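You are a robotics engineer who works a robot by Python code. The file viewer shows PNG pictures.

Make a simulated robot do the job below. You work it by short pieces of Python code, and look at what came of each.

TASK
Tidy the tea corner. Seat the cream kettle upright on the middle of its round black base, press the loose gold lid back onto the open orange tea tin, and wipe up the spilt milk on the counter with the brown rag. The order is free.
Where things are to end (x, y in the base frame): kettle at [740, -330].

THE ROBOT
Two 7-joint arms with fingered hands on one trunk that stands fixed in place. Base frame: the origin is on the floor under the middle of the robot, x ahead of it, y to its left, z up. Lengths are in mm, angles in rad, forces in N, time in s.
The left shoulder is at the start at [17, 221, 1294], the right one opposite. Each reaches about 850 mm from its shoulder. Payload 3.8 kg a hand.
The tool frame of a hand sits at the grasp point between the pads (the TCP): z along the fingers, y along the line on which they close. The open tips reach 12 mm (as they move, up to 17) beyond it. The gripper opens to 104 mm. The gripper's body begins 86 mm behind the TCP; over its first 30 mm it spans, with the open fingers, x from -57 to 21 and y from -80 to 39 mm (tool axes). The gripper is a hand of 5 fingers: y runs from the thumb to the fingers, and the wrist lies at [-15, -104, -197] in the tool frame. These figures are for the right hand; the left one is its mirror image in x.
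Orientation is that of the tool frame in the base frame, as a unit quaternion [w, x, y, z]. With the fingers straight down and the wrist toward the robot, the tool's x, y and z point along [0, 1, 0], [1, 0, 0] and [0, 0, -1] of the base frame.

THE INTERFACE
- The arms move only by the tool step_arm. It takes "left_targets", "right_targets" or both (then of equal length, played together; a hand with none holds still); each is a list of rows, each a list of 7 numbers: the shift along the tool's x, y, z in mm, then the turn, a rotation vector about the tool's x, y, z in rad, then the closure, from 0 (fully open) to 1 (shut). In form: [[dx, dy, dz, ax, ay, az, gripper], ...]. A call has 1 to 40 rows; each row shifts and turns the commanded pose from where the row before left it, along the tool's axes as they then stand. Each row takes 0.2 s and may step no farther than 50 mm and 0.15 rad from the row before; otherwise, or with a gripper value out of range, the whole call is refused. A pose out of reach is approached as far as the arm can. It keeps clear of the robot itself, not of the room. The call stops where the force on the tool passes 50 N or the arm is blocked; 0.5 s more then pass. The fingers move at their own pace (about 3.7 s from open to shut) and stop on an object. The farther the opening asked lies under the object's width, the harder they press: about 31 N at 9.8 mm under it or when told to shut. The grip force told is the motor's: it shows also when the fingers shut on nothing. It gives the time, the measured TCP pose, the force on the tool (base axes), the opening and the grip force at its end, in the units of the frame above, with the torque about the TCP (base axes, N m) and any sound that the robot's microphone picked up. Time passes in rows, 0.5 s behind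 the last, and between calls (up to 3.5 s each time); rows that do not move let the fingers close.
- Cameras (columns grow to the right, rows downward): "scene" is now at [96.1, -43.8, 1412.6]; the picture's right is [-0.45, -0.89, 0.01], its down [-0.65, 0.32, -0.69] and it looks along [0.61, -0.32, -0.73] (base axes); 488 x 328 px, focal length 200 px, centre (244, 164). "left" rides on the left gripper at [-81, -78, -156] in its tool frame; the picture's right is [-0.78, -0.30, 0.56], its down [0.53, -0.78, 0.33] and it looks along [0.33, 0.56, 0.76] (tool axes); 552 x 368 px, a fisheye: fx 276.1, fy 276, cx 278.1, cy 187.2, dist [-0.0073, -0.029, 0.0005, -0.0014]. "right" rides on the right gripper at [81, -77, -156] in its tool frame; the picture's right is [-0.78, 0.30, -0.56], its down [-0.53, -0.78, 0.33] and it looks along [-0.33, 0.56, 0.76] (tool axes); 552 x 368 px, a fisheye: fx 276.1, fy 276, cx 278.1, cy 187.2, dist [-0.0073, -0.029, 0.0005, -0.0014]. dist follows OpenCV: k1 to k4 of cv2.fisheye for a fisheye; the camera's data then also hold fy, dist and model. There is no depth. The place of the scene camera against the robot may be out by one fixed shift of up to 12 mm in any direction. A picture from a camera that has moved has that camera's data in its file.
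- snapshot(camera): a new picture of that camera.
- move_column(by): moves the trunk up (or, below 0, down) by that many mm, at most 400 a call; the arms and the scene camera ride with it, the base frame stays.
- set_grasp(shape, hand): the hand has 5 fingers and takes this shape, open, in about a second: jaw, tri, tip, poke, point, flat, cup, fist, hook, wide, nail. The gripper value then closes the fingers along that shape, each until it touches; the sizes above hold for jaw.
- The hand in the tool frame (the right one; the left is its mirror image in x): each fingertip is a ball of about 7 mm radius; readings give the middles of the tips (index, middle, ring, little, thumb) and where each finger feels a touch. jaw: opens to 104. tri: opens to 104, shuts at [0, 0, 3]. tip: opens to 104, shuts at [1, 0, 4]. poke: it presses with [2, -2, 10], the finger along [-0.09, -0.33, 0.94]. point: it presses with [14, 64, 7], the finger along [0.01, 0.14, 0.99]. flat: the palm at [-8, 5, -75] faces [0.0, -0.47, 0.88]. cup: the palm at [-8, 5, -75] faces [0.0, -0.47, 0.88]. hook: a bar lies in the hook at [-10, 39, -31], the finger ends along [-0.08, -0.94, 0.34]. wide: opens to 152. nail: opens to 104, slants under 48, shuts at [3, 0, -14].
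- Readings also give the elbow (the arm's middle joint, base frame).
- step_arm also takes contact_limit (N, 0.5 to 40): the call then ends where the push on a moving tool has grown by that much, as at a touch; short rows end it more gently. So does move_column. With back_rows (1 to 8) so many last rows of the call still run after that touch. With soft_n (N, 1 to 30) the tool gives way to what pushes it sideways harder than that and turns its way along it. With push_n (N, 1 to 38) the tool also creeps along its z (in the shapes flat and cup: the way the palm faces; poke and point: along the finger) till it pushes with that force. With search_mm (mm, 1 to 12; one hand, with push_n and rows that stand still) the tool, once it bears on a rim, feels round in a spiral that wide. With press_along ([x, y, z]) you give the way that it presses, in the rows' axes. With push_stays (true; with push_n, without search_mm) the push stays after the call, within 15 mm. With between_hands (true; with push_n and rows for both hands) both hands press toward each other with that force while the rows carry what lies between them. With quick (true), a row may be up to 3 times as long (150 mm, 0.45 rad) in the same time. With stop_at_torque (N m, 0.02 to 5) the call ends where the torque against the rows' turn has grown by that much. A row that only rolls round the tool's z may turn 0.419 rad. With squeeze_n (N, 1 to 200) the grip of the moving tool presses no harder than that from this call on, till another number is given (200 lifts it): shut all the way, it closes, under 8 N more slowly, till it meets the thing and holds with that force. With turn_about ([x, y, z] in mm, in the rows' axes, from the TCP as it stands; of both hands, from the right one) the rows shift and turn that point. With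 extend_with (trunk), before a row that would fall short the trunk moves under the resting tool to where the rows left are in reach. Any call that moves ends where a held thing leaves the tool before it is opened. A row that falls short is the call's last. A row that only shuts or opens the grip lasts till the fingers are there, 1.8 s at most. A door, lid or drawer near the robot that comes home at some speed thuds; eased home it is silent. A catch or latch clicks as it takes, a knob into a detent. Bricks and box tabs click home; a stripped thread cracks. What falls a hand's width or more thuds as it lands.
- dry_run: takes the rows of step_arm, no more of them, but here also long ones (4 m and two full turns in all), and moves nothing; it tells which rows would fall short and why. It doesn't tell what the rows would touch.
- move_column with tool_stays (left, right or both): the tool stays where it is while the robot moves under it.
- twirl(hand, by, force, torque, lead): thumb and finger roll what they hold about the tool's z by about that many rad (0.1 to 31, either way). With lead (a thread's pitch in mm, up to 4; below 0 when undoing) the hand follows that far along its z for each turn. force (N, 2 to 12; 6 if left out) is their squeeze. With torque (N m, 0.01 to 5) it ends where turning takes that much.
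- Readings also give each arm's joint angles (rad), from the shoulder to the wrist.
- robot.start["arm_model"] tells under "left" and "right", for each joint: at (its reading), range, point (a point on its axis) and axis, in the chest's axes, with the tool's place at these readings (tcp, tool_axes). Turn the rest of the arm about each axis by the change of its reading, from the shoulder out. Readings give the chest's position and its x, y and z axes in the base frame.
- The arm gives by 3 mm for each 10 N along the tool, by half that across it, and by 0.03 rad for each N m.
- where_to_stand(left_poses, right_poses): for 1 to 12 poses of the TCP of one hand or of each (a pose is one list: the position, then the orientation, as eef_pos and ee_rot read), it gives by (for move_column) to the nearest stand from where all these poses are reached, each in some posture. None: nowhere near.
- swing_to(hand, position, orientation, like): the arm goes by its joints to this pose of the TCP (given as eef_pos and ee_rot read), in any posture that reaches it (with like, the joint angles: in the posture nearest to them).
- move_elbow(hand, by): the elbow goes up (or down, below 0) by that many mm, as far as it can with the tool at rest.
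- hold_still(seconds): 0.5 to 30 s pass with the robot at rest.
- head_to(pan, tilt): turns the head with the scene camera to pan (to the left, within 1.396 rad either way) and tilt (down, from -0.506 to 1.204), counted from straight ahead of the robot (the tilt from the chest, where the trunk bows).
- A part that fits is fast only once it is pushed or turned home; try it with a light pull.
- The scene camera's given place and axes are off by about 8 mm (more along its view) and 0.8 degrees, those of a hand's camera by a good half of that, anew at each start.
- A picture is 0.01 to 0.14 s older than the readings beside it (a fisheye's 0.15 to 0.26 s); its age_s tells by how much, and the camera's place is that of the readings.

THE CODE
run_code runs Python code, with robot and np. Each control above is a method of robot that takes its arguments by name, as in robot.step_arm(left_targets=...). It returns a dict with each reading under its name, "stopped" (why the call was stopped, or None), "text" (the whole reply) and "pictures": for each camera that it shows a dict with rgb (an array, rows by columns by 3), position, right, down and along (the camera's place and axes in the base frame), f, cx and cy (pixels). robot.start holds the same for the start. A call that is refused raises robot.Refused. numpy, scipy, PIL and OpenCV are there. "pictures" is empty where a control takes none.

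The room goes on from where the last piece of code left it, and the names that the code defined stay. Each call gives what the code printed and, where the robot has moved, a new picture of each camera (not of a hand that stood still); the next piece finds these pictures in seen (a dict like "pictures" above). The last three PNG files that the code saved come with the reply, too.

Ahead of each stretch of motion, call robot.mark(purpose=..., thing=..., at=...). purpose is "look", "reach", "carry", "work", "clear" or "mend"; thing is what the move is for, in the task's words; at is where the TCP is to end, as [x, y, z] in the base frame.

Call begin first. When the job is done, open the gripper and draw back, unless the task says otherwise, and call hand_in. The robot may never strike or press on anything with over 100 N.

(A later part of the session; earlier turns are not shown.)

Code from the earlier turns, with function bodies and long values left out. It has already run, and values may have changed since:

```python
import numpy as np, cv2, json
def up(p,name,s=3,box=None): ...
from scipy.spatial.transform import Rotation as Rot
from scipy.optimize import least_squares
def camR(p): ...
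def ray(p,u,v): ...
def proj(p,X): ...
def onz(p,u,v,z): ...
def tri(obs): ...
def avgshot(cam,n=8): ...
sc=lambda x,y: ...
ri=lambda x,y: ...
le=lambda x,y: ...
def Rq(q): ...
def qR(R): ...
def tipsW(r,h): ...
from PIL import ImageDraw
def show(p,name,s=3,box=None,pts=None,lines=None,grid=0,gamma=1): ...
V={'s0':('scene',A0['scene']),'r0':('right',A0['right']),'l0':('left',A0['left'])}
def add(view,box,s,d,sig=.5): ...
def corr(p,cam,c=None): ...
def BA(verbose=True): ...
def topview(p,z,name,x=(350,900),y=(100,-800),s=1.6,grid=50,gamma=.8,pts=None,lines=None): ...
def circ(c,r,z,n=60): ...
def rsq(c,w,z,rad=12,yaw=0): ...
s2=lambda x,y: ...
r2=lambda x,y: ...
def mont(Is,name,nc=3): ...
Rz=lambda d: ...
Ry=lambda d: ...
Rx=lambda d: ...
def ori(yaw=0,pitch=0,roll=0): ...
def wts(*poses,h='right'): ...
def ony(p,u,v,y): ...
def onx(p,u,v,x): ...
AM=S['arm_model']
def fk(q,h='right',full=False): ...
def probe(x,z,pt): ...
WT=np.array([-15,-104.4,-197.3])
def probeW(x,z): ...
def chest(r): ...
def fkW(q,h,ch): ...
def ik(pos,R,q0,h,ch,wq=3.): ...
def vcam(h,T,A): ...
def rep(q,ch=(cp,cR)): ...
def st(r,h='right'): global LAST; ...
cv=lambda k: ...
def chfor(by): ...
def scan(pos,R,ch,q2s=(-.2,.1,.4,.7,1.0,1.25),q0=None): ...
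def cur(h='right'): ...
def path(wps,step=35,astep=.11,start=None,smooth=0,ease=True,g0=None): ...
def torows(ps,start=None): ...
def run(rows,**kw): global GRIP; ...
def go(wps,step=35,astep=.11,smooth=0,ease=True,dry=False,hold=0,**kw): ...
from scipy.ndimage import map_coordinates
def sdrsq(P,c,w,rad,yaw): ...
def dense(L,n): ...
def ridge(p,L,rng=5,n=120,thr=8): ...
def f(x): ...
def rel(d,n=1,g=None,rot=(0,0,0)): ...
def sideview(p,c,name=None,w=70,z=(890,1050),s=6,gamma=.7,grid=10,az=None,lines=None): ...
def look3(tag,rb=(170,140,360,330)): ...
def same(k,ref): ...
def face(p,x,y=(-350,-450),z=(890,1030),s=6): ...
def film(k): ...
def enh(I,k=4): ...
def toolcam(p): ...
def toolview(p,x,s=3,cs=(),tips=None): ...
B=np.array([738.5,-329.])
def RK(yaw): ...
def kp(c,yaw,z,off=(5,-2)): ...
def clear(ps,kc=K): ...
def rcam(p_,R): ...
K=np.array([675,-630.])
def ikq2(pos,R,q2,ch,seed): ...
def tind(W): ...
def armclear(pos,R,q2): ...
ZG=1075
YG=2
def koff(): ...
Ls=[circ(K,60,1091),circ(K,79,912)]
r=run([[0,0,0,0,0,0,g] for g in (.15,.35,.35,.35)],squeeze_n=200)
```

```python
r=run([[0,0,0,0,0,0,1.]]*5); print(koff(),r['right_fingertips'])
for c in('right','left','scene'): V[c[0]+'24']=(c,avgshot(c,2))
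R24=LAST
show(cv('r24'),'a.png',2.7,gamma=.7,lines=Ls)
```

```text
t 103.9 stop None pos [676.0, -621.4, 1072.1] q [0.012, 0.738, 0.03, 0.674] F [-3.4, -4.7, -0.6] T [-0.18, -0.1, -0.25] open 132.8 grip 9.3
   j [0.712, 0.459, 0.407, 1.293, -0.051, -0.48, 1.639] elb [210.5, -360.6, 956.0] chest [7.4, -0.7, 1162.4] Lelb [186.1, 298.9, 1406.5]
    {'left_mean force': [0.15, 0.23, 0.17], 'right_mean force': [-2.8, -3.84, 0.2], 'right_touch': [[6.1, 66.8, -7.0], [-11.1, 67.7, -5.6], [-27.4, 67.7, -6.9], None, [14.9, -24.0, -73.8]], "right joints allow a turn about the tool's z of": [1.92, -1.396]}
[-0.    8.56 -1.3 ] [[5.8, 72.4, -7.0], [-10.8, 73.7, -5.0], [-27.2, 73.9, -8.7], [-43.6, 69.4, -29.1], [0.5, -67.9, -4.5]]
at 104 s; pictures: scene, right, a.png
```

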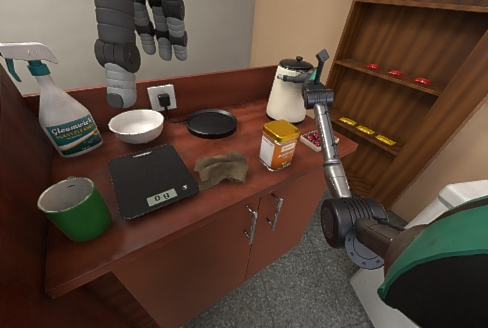

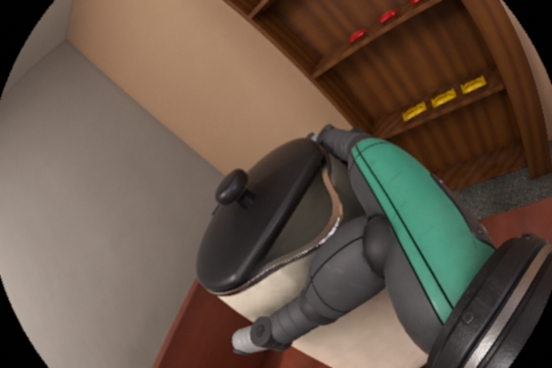

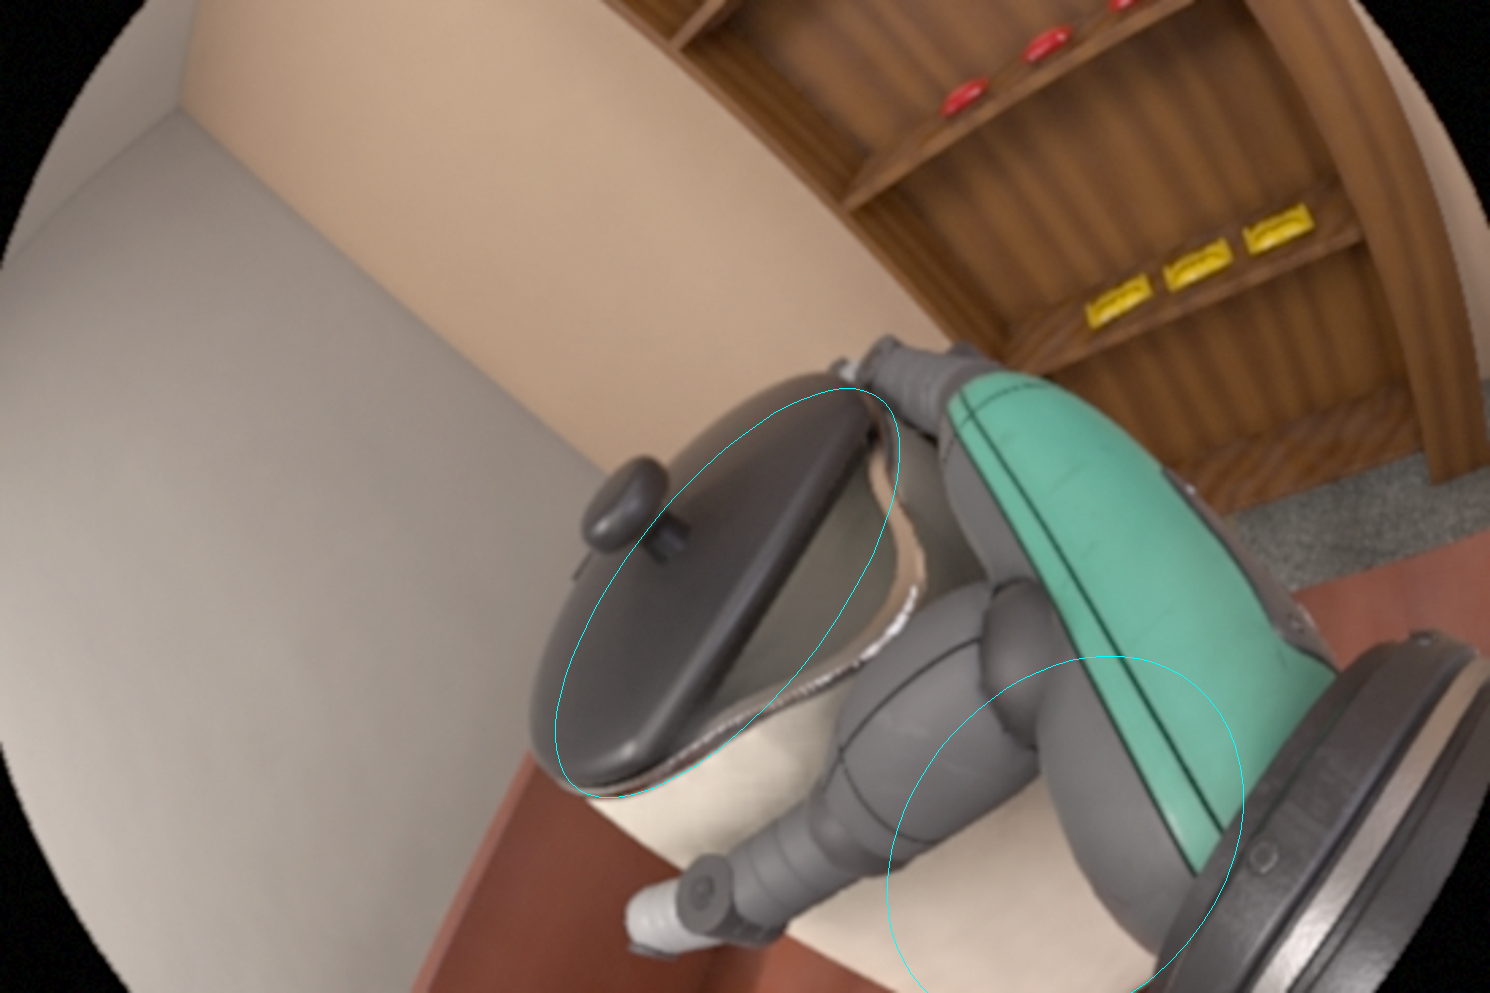

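```python
r=run([[0,0,0,0,0,0,1.]]*7); print(koff(),r['right_fingertips'])
for c in('right','scene'): V[c[0]+'25']=(c,avgshot(c,1))
R25=LAST
show(cv('r25'),'a.png',2.7,gamma=.7,lines=Ls)
show(cv('s25'),'b.png',6,(230,30,430,190),gamma=.7,lines=Ls)
```

```text
t 105.9 stop None pos [676.0, -623.6, 1072.0] q [0.018, 0.735, 0.032, 0.677] F [-1.6, -6.1, 0.1] T [-0.47, -0.4, -0.32] open 124.5 grip 24.8
   j [0.714, 0.45, 0.414, 1.288, -0.07, -0.461, 1.642] elb [213.1, -357.8, 958.0] chest [7.8, -1.0, 1162.4] Lelb [186.1, 298.9, 1406.5]
    {'left_mean force': [-0.06, -0.06, 0.04], 'right_mean force': [-1.68, -5.92, 0.18], 'right_touch': [[5.5, 64.6, -4.8], [-11.1, 64.4, -2.5], [-27.3, 64.6, -3.3], [-43.2, 55.8, -29.1], [0.4, -56.4, -2.0]], "right joints allow a turn about the tool's z of": [1.92, -1.396]}
[-0.    6.36 -1.22] [[5.8, 68.1, -4.4], [-11.1, 69.1, -1.3], [-26.9, 68.8, -5.6], [-43.1, 65.1, -25.0], [0.8, -61.2, -0.3]]
at 106 s; pictures: scene, right, a.png, b.png
```

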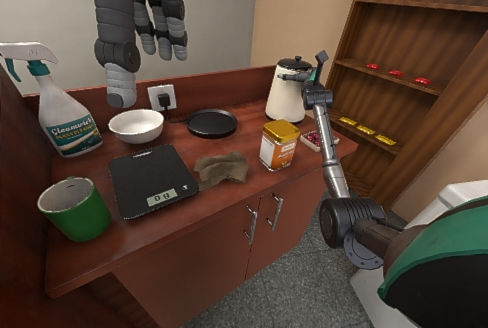

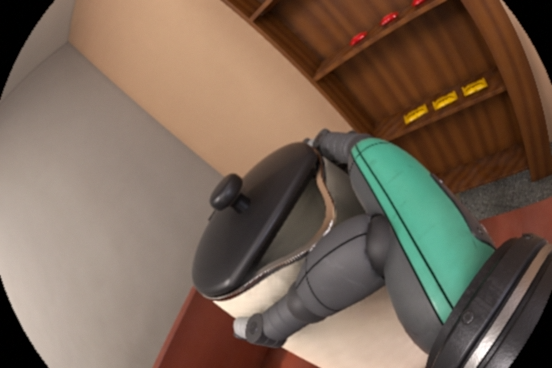

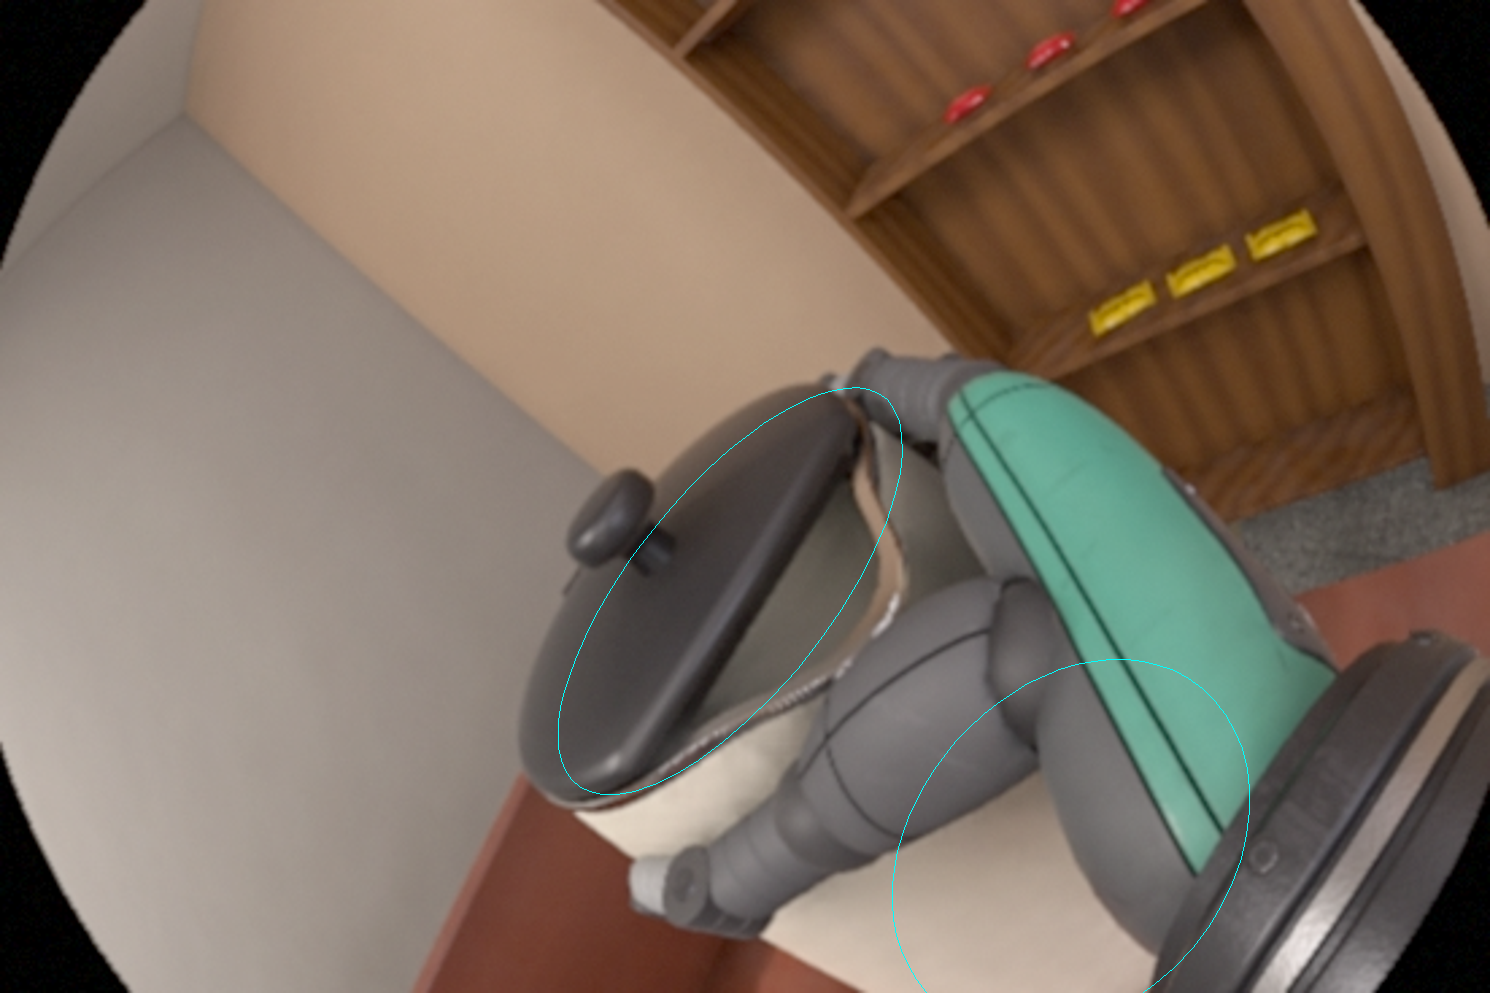

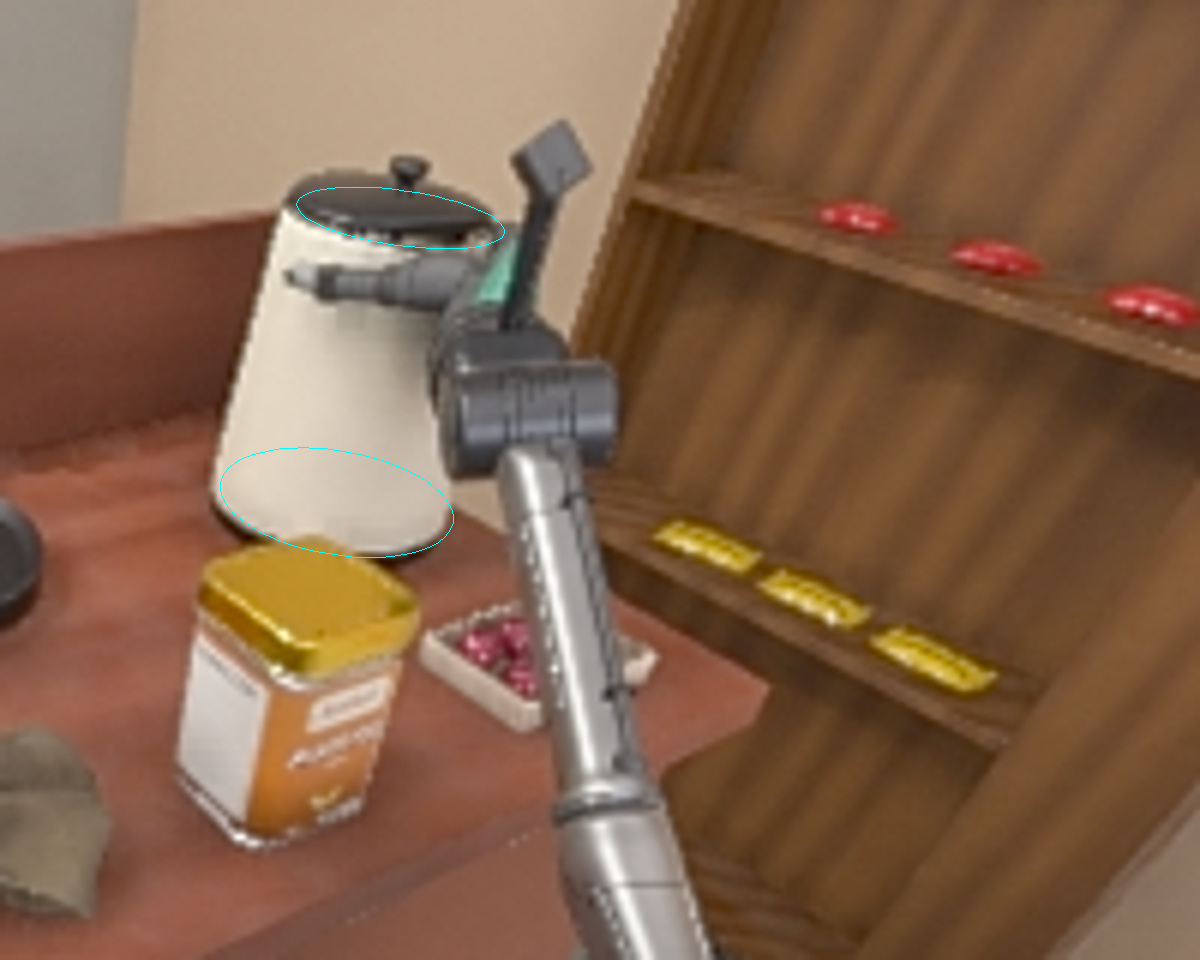

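```python
robot.mark(purpose='carry',thing='cream kettle',at=[738,-325,1083])
r=run(rel((0,0,0),1)+rel((0,0,15),6)+rel((0,0,0),2)); print(r['right_fingertips'])
for c in('right','scene','left'): V[c[0]+'26']=(c,avgshot(c,1))
R26=LAST
show(cv('r26'),'a.png',2.7,gamma=.7)
mont([sideview(cv(k),K,w=130,z=(830,1170),s=2.8,grid=20) for k in('s25','s26')],'b.png',2)
```

```text
t 107.8 stop None pos [679.7, -620.4, 1082.8] q [0.007, 0.741, 0.03, 0.671] F [0.4, 0.0, -13.7] T [0.05, 0.18, -0.01] open 118.0 grip 31.0
   j [0.731, 0.469, 0.396, 1.302, -0.035, -0.517, 1.628] elb [216.5, -361.0, 965.2] chest [9.1, -2.6, 1162.1] Lelb [186.1, 298.9, 1406.5]
    {'left_mean force': [-0.23, 0.19, 0.48], 'right_mean force': [0.06, -0.06, -13.37], 'right_touch': [[4.4, 60.3, -1.2], [-13.1, 60.8, -1.1], [-28.1, 60.9, -2.4], [-44.7, 52.5, -27.9], [-2.7, -58.5, -4.8]], "right joints allow a turn about the tool's z of": [1.92, -1.571]}
[[3.0, 63.9, -1.2], [-13.5, 64.7, -0.6], [-28.3, 65.1, -2.5], [-44.0, 61.1, -22.2], [-1.8, -66.0, -1.8]]
at 108 s; pictures: scene, right, a.png, b.png
```

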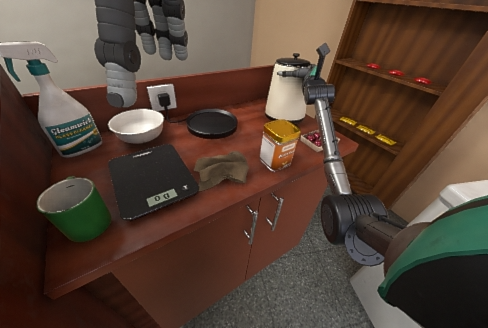

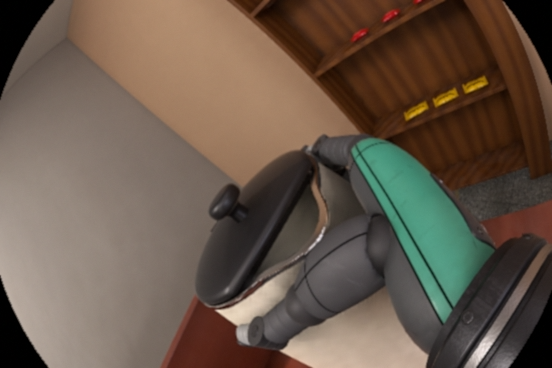

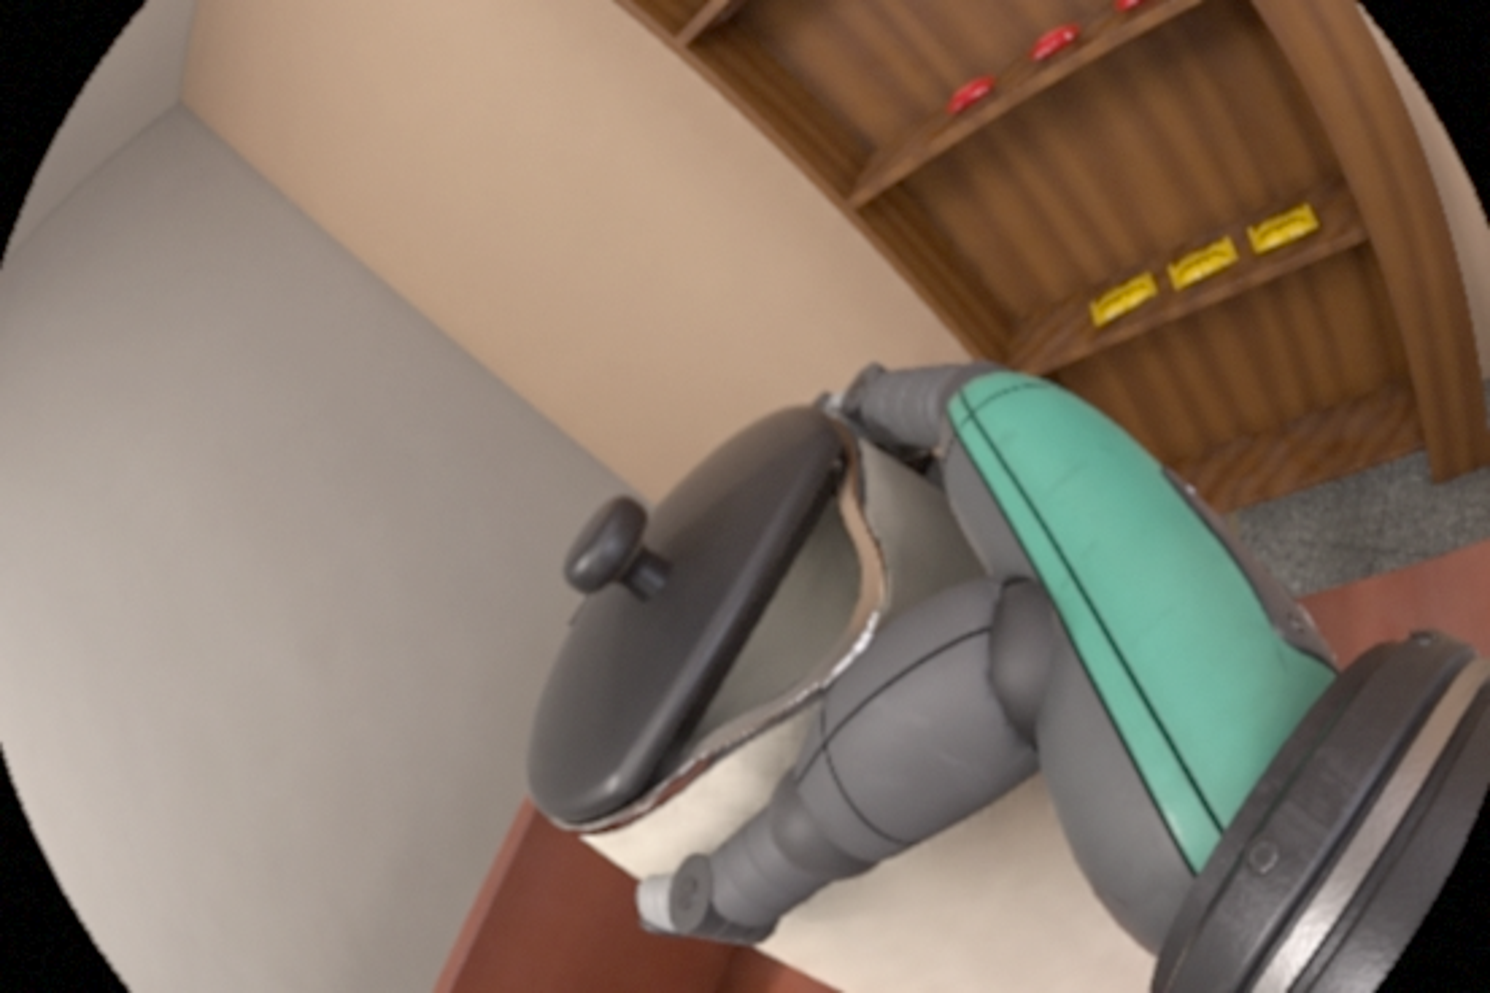

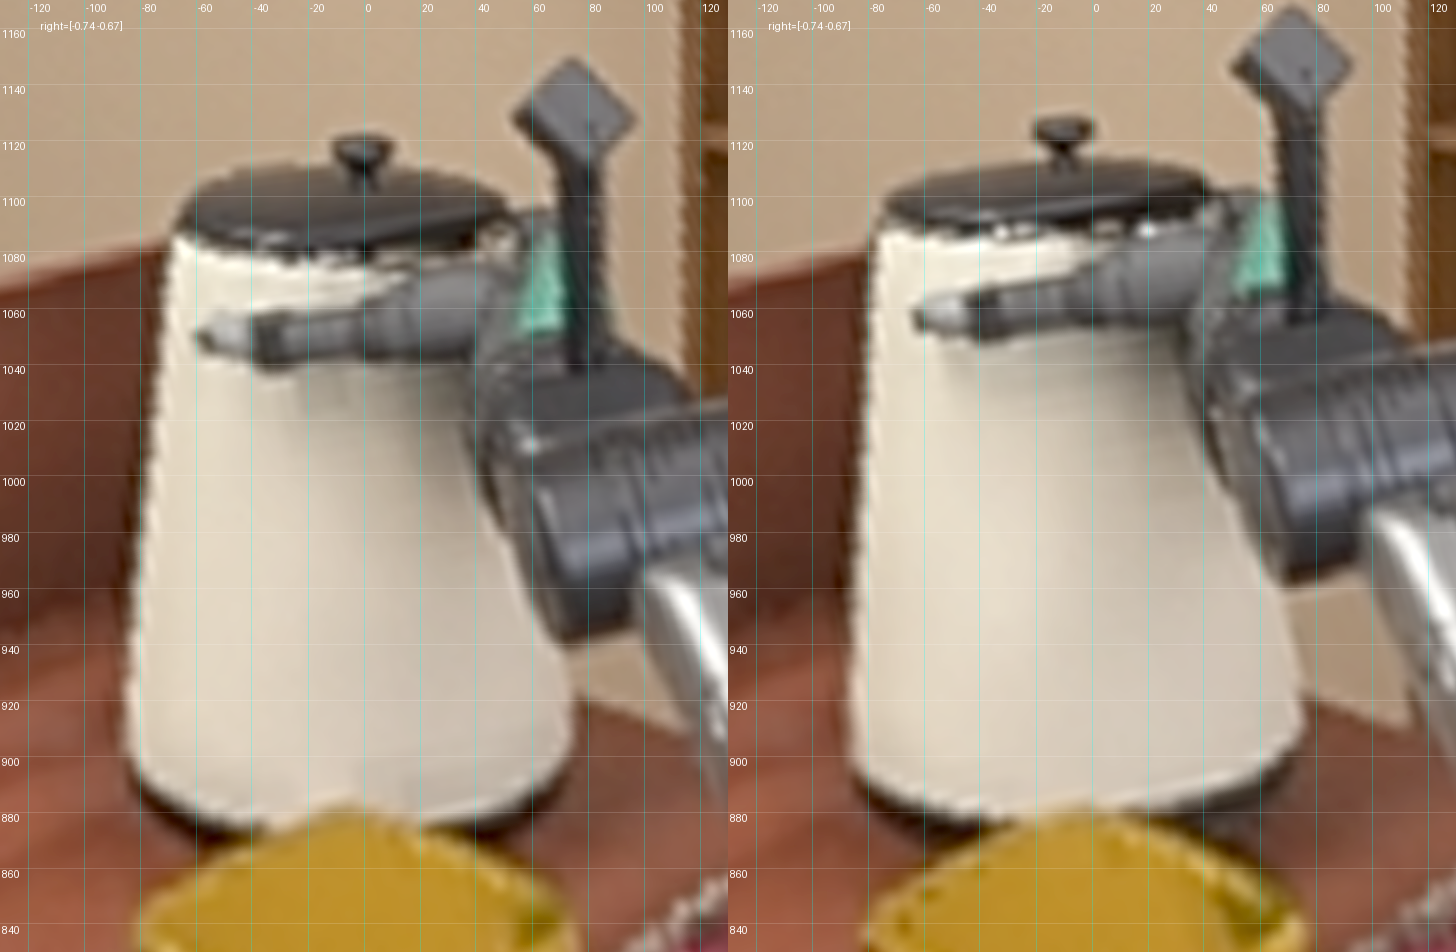

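```python
r=run(rel((0,1,4),1)+rel((0,9,21),3)+rel((0,2,4),1)+rel((0,0,0),2)); print(r['right_fingertips'])
for c in('right','scene','left'): V[c[0]+'27']=(c,avgshot(c,1))
R27=LAST
mont([show(cv(k),None,3.7,(180,120,380,368),gamma=.7) for k in('r26','r27')],'a.png',2)
mont([sideview(cv(k),K,w=130,z=(830,1170),s=2.8,grid=20) for k in('s27','l27')],'b.png',2)
```

```text
t 110.0 stop None pos [677.9, -608.7, 1115.7] q [0.007, 0.74, 0.03, 0.672] F [0.0, 0.2, -14.0] T [0.03, 0.07, 0.02] open 116.3 grip 30.6
   j [0.764, 0.463, 0.387, 1.375, -0.044, -0.613, 1.616] elb [220.4, -360.9, 967.0] chest [9.1, -2.6, 1162.1] Lelb [186.1, 298.9, 1406.5]
    {'left_mean force': [0.13, -0.25, -0.12], 'right_mean force': [-0.06, 0.33, -13.71], 'right_touch': [[2.9, 60.4, -0.9], [-13.2, 60.2, 1.8], [-29.0, 61.0, -1.9], [-46.6, 53.5, -26.1], [-2.3, -56.3, -4.3]], "right joints allow a turn about the tool's z of": [2.094, -1.745]}
[[4.5, 65.3, -1.5], [-12.5, 65.5, -1.3], [-28.3, 65.1, -2.5], [-45.3, 60.5, -21.9], [-0.9, -61.9, -0.2]]
at 110 s; pictures: scene, right, a.png, b.png
```

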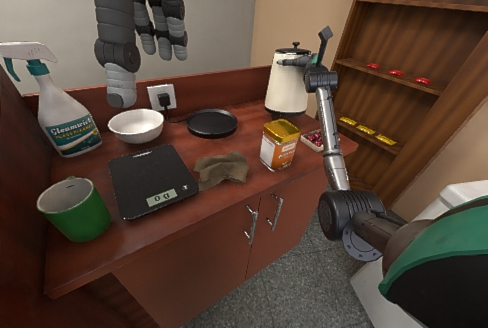

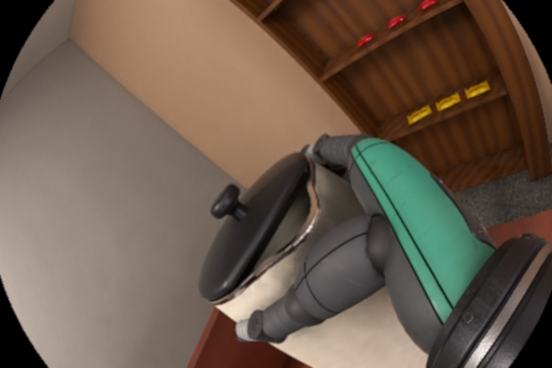

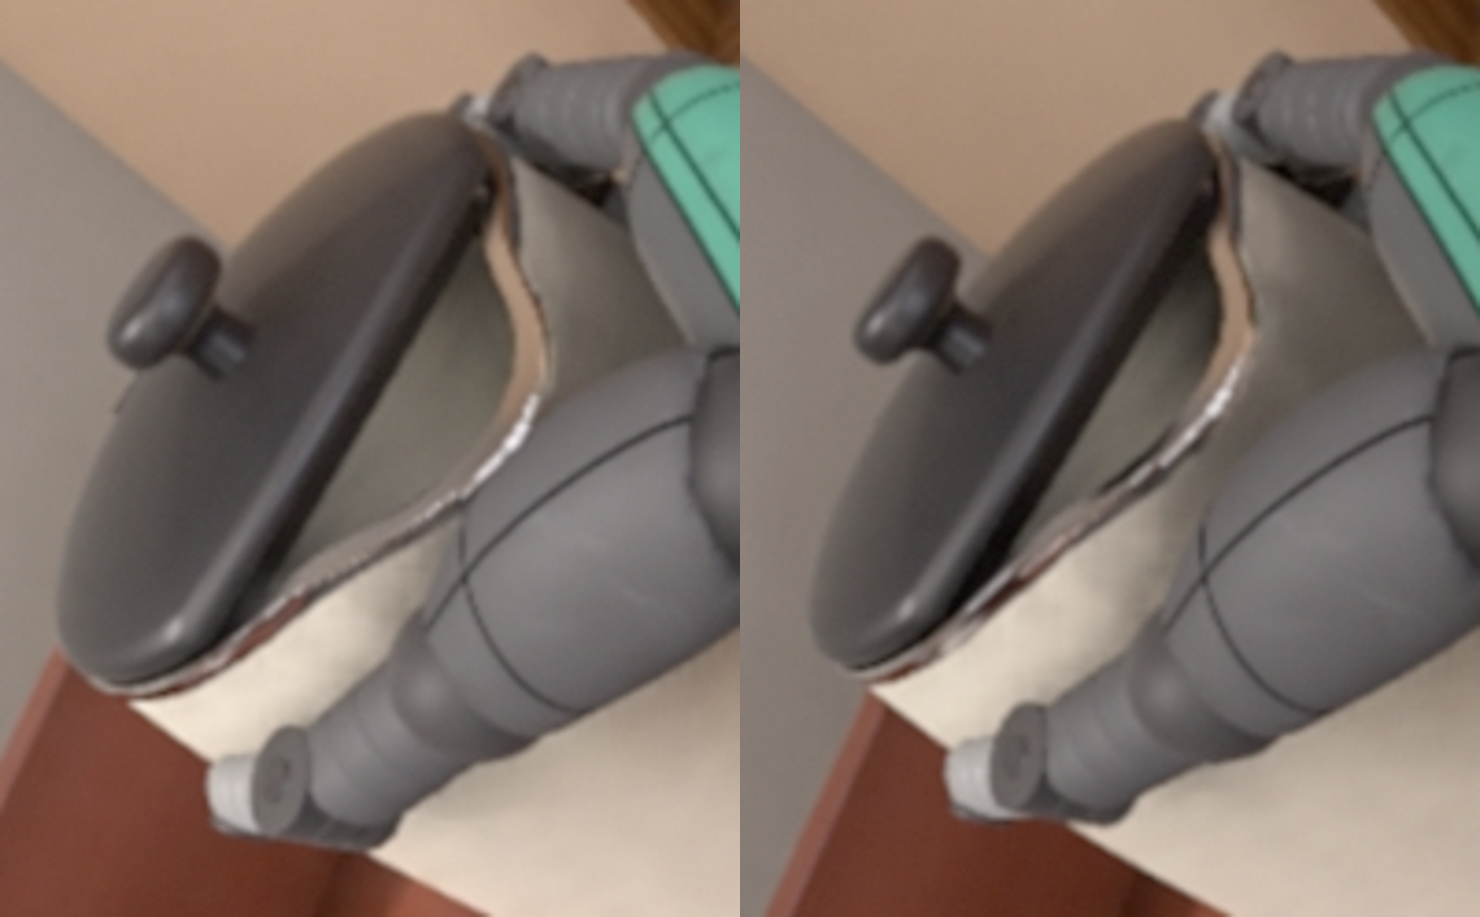

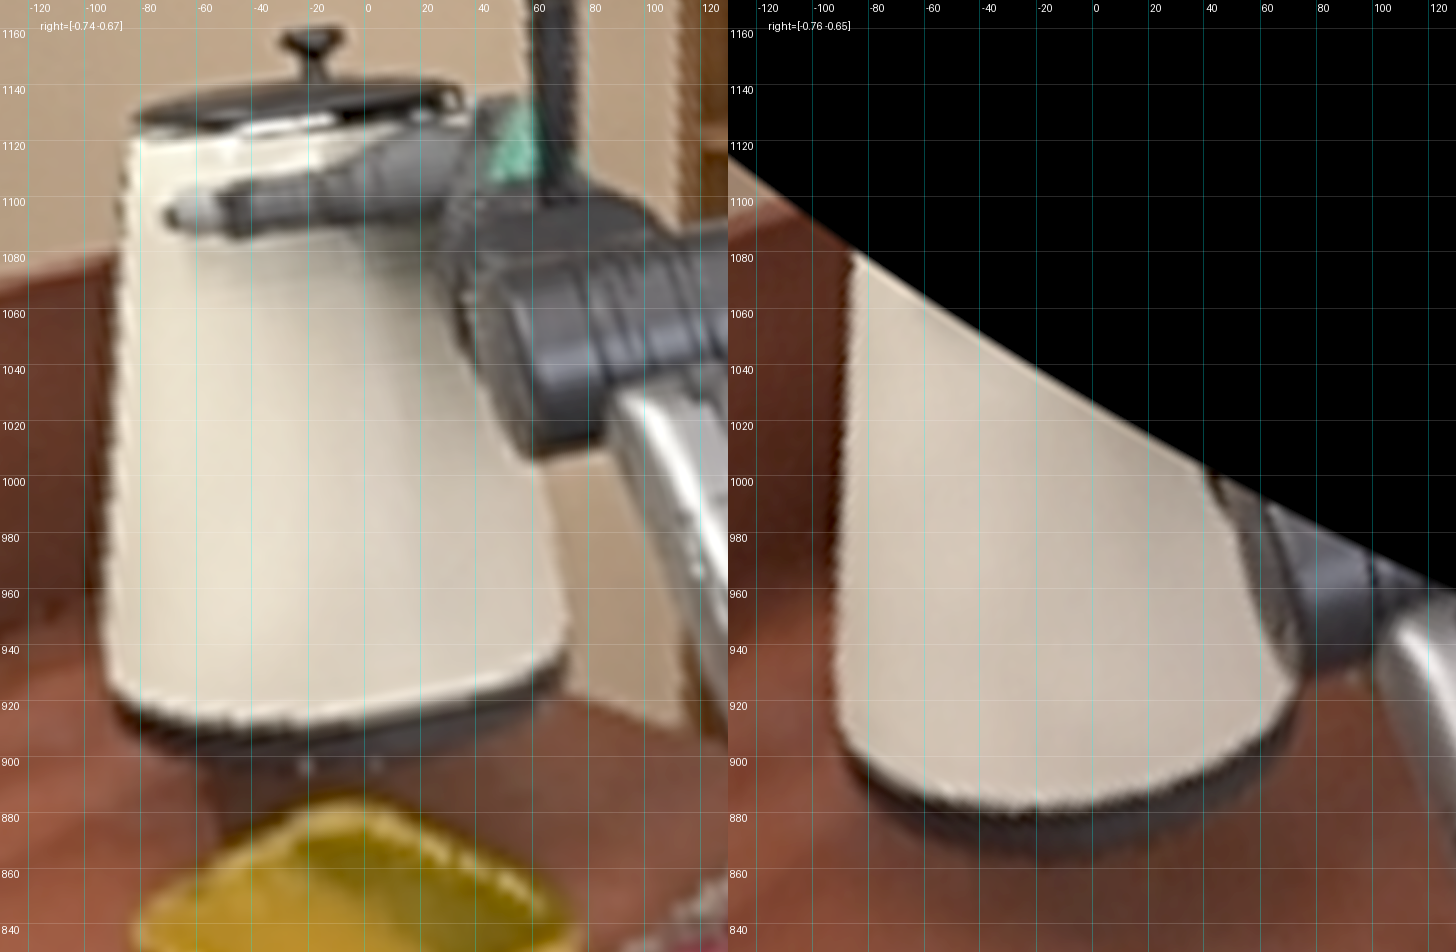

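```python
from scipy.spatial import ConvexHull
CREAM=np.vstack([circ((0,0),r_,z_,90) for r_,z_ in((78.5,10),(80,20),(60.3,190))])
FULL=np.vstack([CREAM]+[circ((0,0),r_,z_,90) for r_,z_ in((60.3,194),(59,198),(55,201),(40,203.5),(15,205))])
def kR(x): return Rot.from_rotvec([x[3],x[4],0]).as_matrix()
def kW(x,M): return x[:3]+M@kR(x).T
def hull(p,x,M): return ConvexHull(proj(p,kW(x,M)))
def sdh(h,pts): return (pts@h.equations[:,:2].T+h.equations[:,2]).max(1)
def edges(k,x,ok,rng=5):
    p=cv(k); hand=k[0]=='r'; h=hull(p,x,FULL if hand else CREAM); L=h.points[np.r_[h.vertices,h.vertices[0]]]
    uv=dense(np.c_[L,np.zeros(len(L))],160)[:,:2]; tn=np.roll(uv,-1,0)-np.roll(uv,1,0); nn=np.c_[tn[:,1],-tn[:,0]]; nn/=np.linalg.norm(nn,axis=1)[:,None]
    g=p['rgb'].astype(float)[...,1]; ts=np.arange(-rng-1,rng+1.01,.1); out=[]
    for a,b in zip(uv,nn):
        if not ok(*a) or a[1]<2: continue
        q=a+ts[:,None]*b; v=map_coordinates(g,[q[:,1],q[:,0]],order=1,mode='nearest'); d=v[:-20]-v[20:]
        if hand: d=np.abs(d)
        i=np.argmax(d)
        if d[i]>(10 if hand else 25) and 0<i<len(d)-1: out.append(q[i+10])
    return np.array(out)
def kfit(oks,x0,name=None):
    x=np.array(x0,float)
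    for rng in(7,4,2.5):
        E={k:edges(k,x,ok,rng*(1.6 if k[0]=='r' else .7)) for k,ok in oks.items()}; cams={k:cv(k) for k in oks}
        f=lambda x:np.concatenate([sdh(hull(cams[k],x,FULL if k[0]=='r' else CREAM),E[k])*(.4 if k[0]=='r' else 1) for k in E])
        s=least_squares(f,x,loss='cauchy',f_scale=.5,x_scale=[1,1,1,.01,.01],diff_step=1e-5); x=s.x
    print('foot',x[:3],'axis',kR(x)[:,2].round(3)*100,'tilt',np.degrees(np.hypot(*x[3:5])).round(1),'top',kW(x,np.array([[0,0,190.]]))[0],'res',np.median(np.abs(s.fun)).round(2))
    if name:
        Is=[]
        for k in E:
            h=hull(cams[k],x,FULL if k[0]=='r' else CREAM); lo=np.maximum(h.min_bound-12,0).astype(int); hi=np.minimum(h.max_bound+12,cams[k]['rgb'].shape[1::-1]).astype(int); s_=min(500/(hi-lo)[0],700/(hi-lo)[1])
            I=show(cams[k],None,s_,(*lo,*hi),gamma=.7); D=ImageDraw.Draw(I); T=lambda u:(u-lo+.5)*s_
            D.line([tuple(a) for a in T(h.points[np.r_[h.vertices,h.vertices[0]]])],fill=(0,255,255))
            for u,v in T(E[k]): D.ellipse([u-2,v-2,u+2,v+2],fill=(255,0,255))
            Is.append(I)
        mont(Is,name,3)
    return x
okr=lambda u,v:u<305 and v<313 and not(200<u<250 and 165<v<228)
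X22=kfit({'r22':okr,'s22':lambda u,v:(v>72 and u<280 and v<114) or (u>293 and v>113),'l22':lambda u,v:u<368},[675,-630,900,0.001,0.001],'a.png')
X27=kfit({'r27':okr,'s27':lambda u,v:(v>60 and u<280) or v>98,'l27':lambda u,v:u<355 or v>28},[661,-615,942,0.03,0.15],'b.png')
```

```text
foot [ 673.45 -626.62  902.93] axis [  0.9  -1.  100. ] tilt 0.7 top [ 675.09 -628.44 1092.91] res 0.18
foot [ 659.89 -602.26  941.96] axis [15.1 -4.9 98.7] tilt 9.1 top [ 688.64 -611.56 1129.54] res 0.25
at 110 s; pictures: a.png, b.png
```

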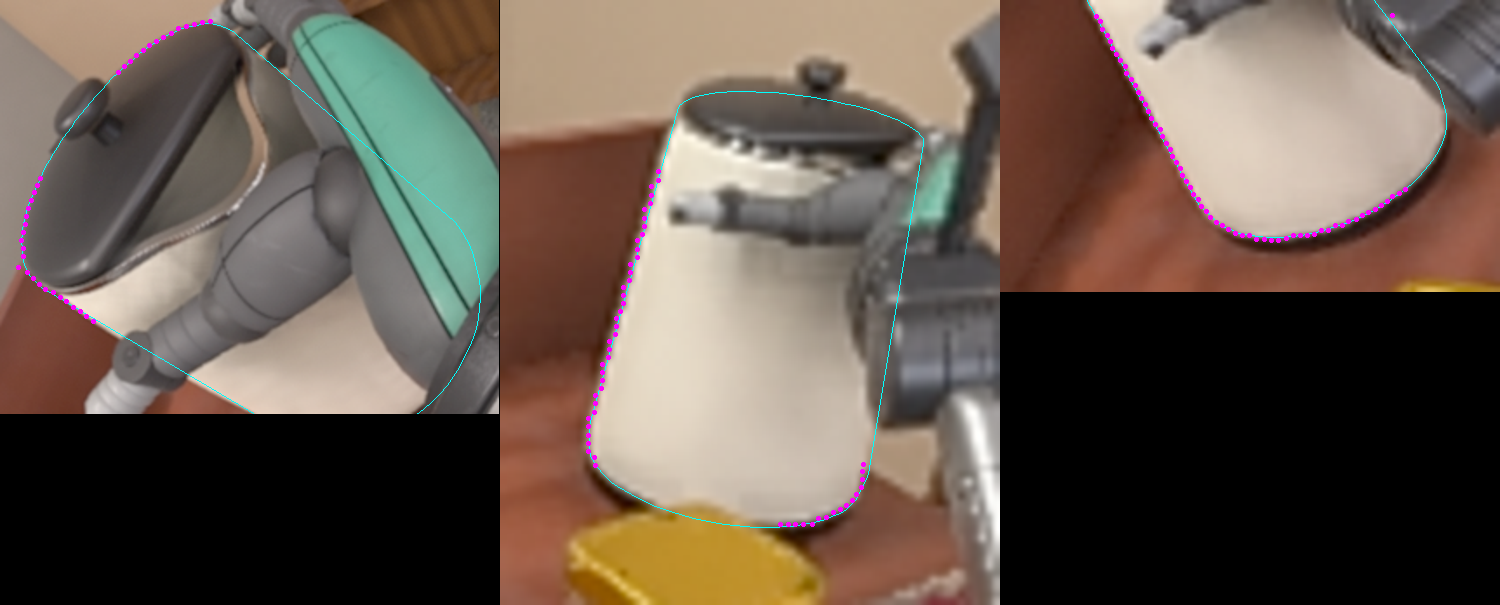

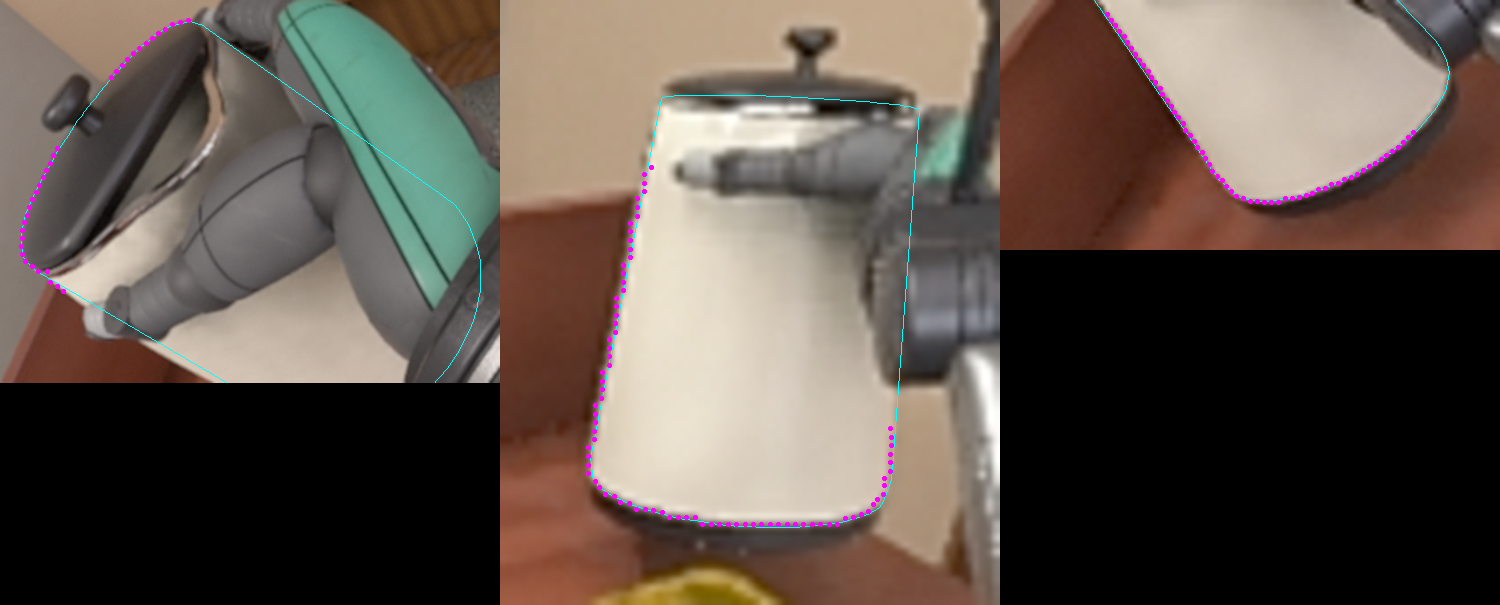

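```python
BIAS=np.array([673.45-674.5,-626.62+628,902.93-900,X22[3],X22[4]])
def lidview(k,x):
    p=dict(cv(k)); R=kR(x); p['position']=R.T@(p['position']-x[:3]); p['right'],p['down'],p['along']=(R.T@camR(cv(k))).T
    return topview(p,193,None,x=(-90,70),y=(80,-80),s=4,grid=20,gamma=.6,lines=[circ((0,0),60,0),np.array([[0,0],[-80*np.cos(np.radians(18)),80*np.sin(np.radians(18))]])])
mont([lidview('r22',X22),lidview('r27',X27)],'a.png',2)
xk=X27-BIAS; p0,Rn=cur(); footT=Rn.T@(xk[:3]-p0); axT=Rn.T@kR(xk)[:,2]
def carrypose(foot,dyaw,lev):
    a=Rn@axT; w_=np.cross(a,[0,0,1]); w_/=np.linalg.norm(w_)
    R=Rz(dyaw)@Rot.from_rotvec(w_*np.radians(lev)).as_matrix()@Rn
    return np.array(foot)-R@footT,R
w=[carrypose((672,-550,948),-2,0),carrypose((705,-430,949),-9,1.5),carrypose((733,-329,945),-16,5)]
ps=path(w,step=19,smooth=10)
for p_,R,g in ps[::2]+ps[-1:]: print(p_.round(),[armclear(p_,R,q2) for q2 in(0.1,.3,.5)],(p_+R@WT).round())
fin=carrypose((738.5,-329,911),-16,8.5); ret=(fin[0]-fin[1][:,2]*100+[0,0,20],fin[1])
print(robot.dry_run(right_targets=torows(ps+[(*fin,1),(*ret,0)]))['text'],len(ps))
```

```text
[ 680. -599. 1117.] [(59, np.float64(1.0), 0), (61, np.float64(1.4), 0), (72, np.float64(1.7), 0)] [ 479. -500. 1116.]
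[ 687. -563. 1123.] [(56, np.float64(1.3), 0), (59, np.float64(1.6), 0), (65, np.float64(1.9), 0)] [ 489. -460. 1122.]
[ 695. -527. 1125.] [(53, np.float64(1.6), 0), (54, np.float64(1.9), 0), (61, np.float64(2.1), 0)] [ 501. -417. 1123.]
[ 704. -491. 1125.] [(58, np.float64(1.8), 0), (53, np.float64(2.1), 0), (57, np.float64(2.3), 0)] [ 513. -374. 1121.]
[ 712. -456. 1126.] [(74, np.float64(2.0), 0), (62, np.float64(2.2), 0), (59, np.float64(2.4), 0)] [ 526. -332. 1120.]
[ 720. -419. 1126.] [(95, np.float64(2.2), 0), (80, np.float64(2.3), 0), (70, np.float64(2.5), 0)] [ 538. -288. 1117.]
[ 726. -383. 1124.] [(119, np.float64(2.4), 0), (99, np.float64(2.5), 0), (84, np.float64(2.6), 0)] [ 551. -245. 1111.]
[ 732. -347. 1123.] [(142, np.float64(2.5), 0), (117, np.float64(2.6), 0), (98, np.float64(2.8), 0)] [ 563. -201. 1105.]
[ 735. -330. 1123.] [(150, np.float64(2.5), 0), (123, np.float64(2.7), 0), (104, np.float64(2.8), 0)] [ 569. -182. 1102.]
[ 735. -330. 1123.] [(150, np.float64(2.5), 0), (123, np.float64(2.7), 0), (104, np.float64(2.8), 0)] [ 569. -182. 1102.]
every row is in reach
right fingertips at the last pose, as now bent (base frame): [[615.0, -362.0, 1115.0], [616.0, -365.0, 1098.0], [615.0, -365.0, 1082.0], [598.0, -357.0, 1065.0], [649.0, -240.0, 1098.0]] 17
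at 110 s; pictures: scene, a.png
```

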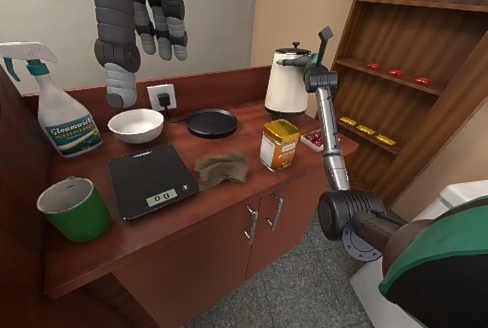

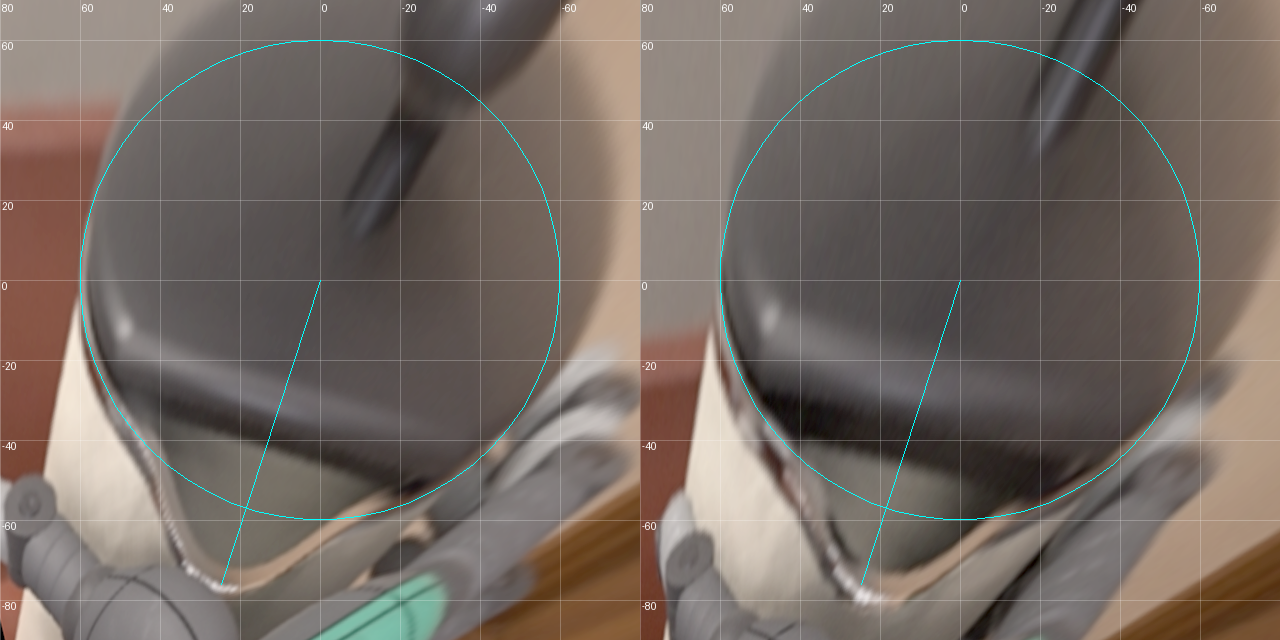

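```python
w=[carrypose((672,-550,948),-2,0),carrypose((705,-430,949),-8,1.5),carrypose((733,-329,943),-14,5)]
fine=path(w,step=1,astep=1,smooth=10,ease=False); n=22
tt=np.arange(1,n+1)/n; ss=tt-np.sin(2*np.pi*tt)/(2*np.pi)*.85
ps=[fine[min(len(fine)-1,max(0,int(round(s_*len(fine)))-1))] for s_ in ss]
robot.mark(purpose='carry',thing='cream kettle',at=[733,-326,1088])
r=run(torows(ps)+[[0,0,0,0,0,0,1.]]*2); print(r['right_fingertips'])
for c in('right','scene','left'): V[c[0]+'28']=(c,avgshot(c,1))
R28=LAST
p_,R=cur(); a=R@axT; x0=np.r_[p_+R@footT,-a[1],a[0]]+BIAS; print(x0)
Lk=lambda x:[kW(x,circ((0,0),78.5,10)),kW(x,circ((0,0),60.3,190)),circ(B,91,922)]
show(cv('s28'),'a.png',7,(140,20,300,180),gamma=.7,lines=Lk(x0))
show(cv('l28'),'b.png',6,(170,0,390,190),gamma=.7,lines=Lk(x0))
mont([show(cv(k),None,3.7,(180,120,380,368),gamma=.7) for k in('r27','r28')],'c.png',2)
```

```text
t 115.8 stop None pos [733.8, -329.9, 1121.6] q [0.099, 0.711, -0.049, 0.694] F [0.4, 0.7, -13.4] T [0.04, 0.11, -0.05] open 115.9 grip 30.5
   j [0.916, 0.218, -0.353, 1.379, -0.958, -1.218, 2.562] elb [270.1, -273.9, 976.3] chest [9.3, -0.8, 1163.4] Lelb [184.0, 295.6, 1404.2]
    {'left_mean force': [-0.04, -0.02, -0.05], 'right_mean force': [-0.47, -0.19, -13.79], 'right_touch': [[2.7, 60.2, 0.1], [-13.9, 59.5, 1.5], [-30.4, 60.1, -0.1], [-45.1, 53.8, -25.1], [-4.0, -57.0, -5.4]], "right joints allow a turn about the tool's z of": [2.443, -3.491]}
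[[2.8, 63.5, -1.3], [-14.0, 65.3, -1.4], [-30.2, 63.1, -3.5], [-45.8, 60.9, -20.5], [-2.0, -62.2, 0.3]]
[ 730.62 -326.36  947.      0.04    0.06]
at 116 s; pictures: scene, right, a.png, b.png, c.png
```

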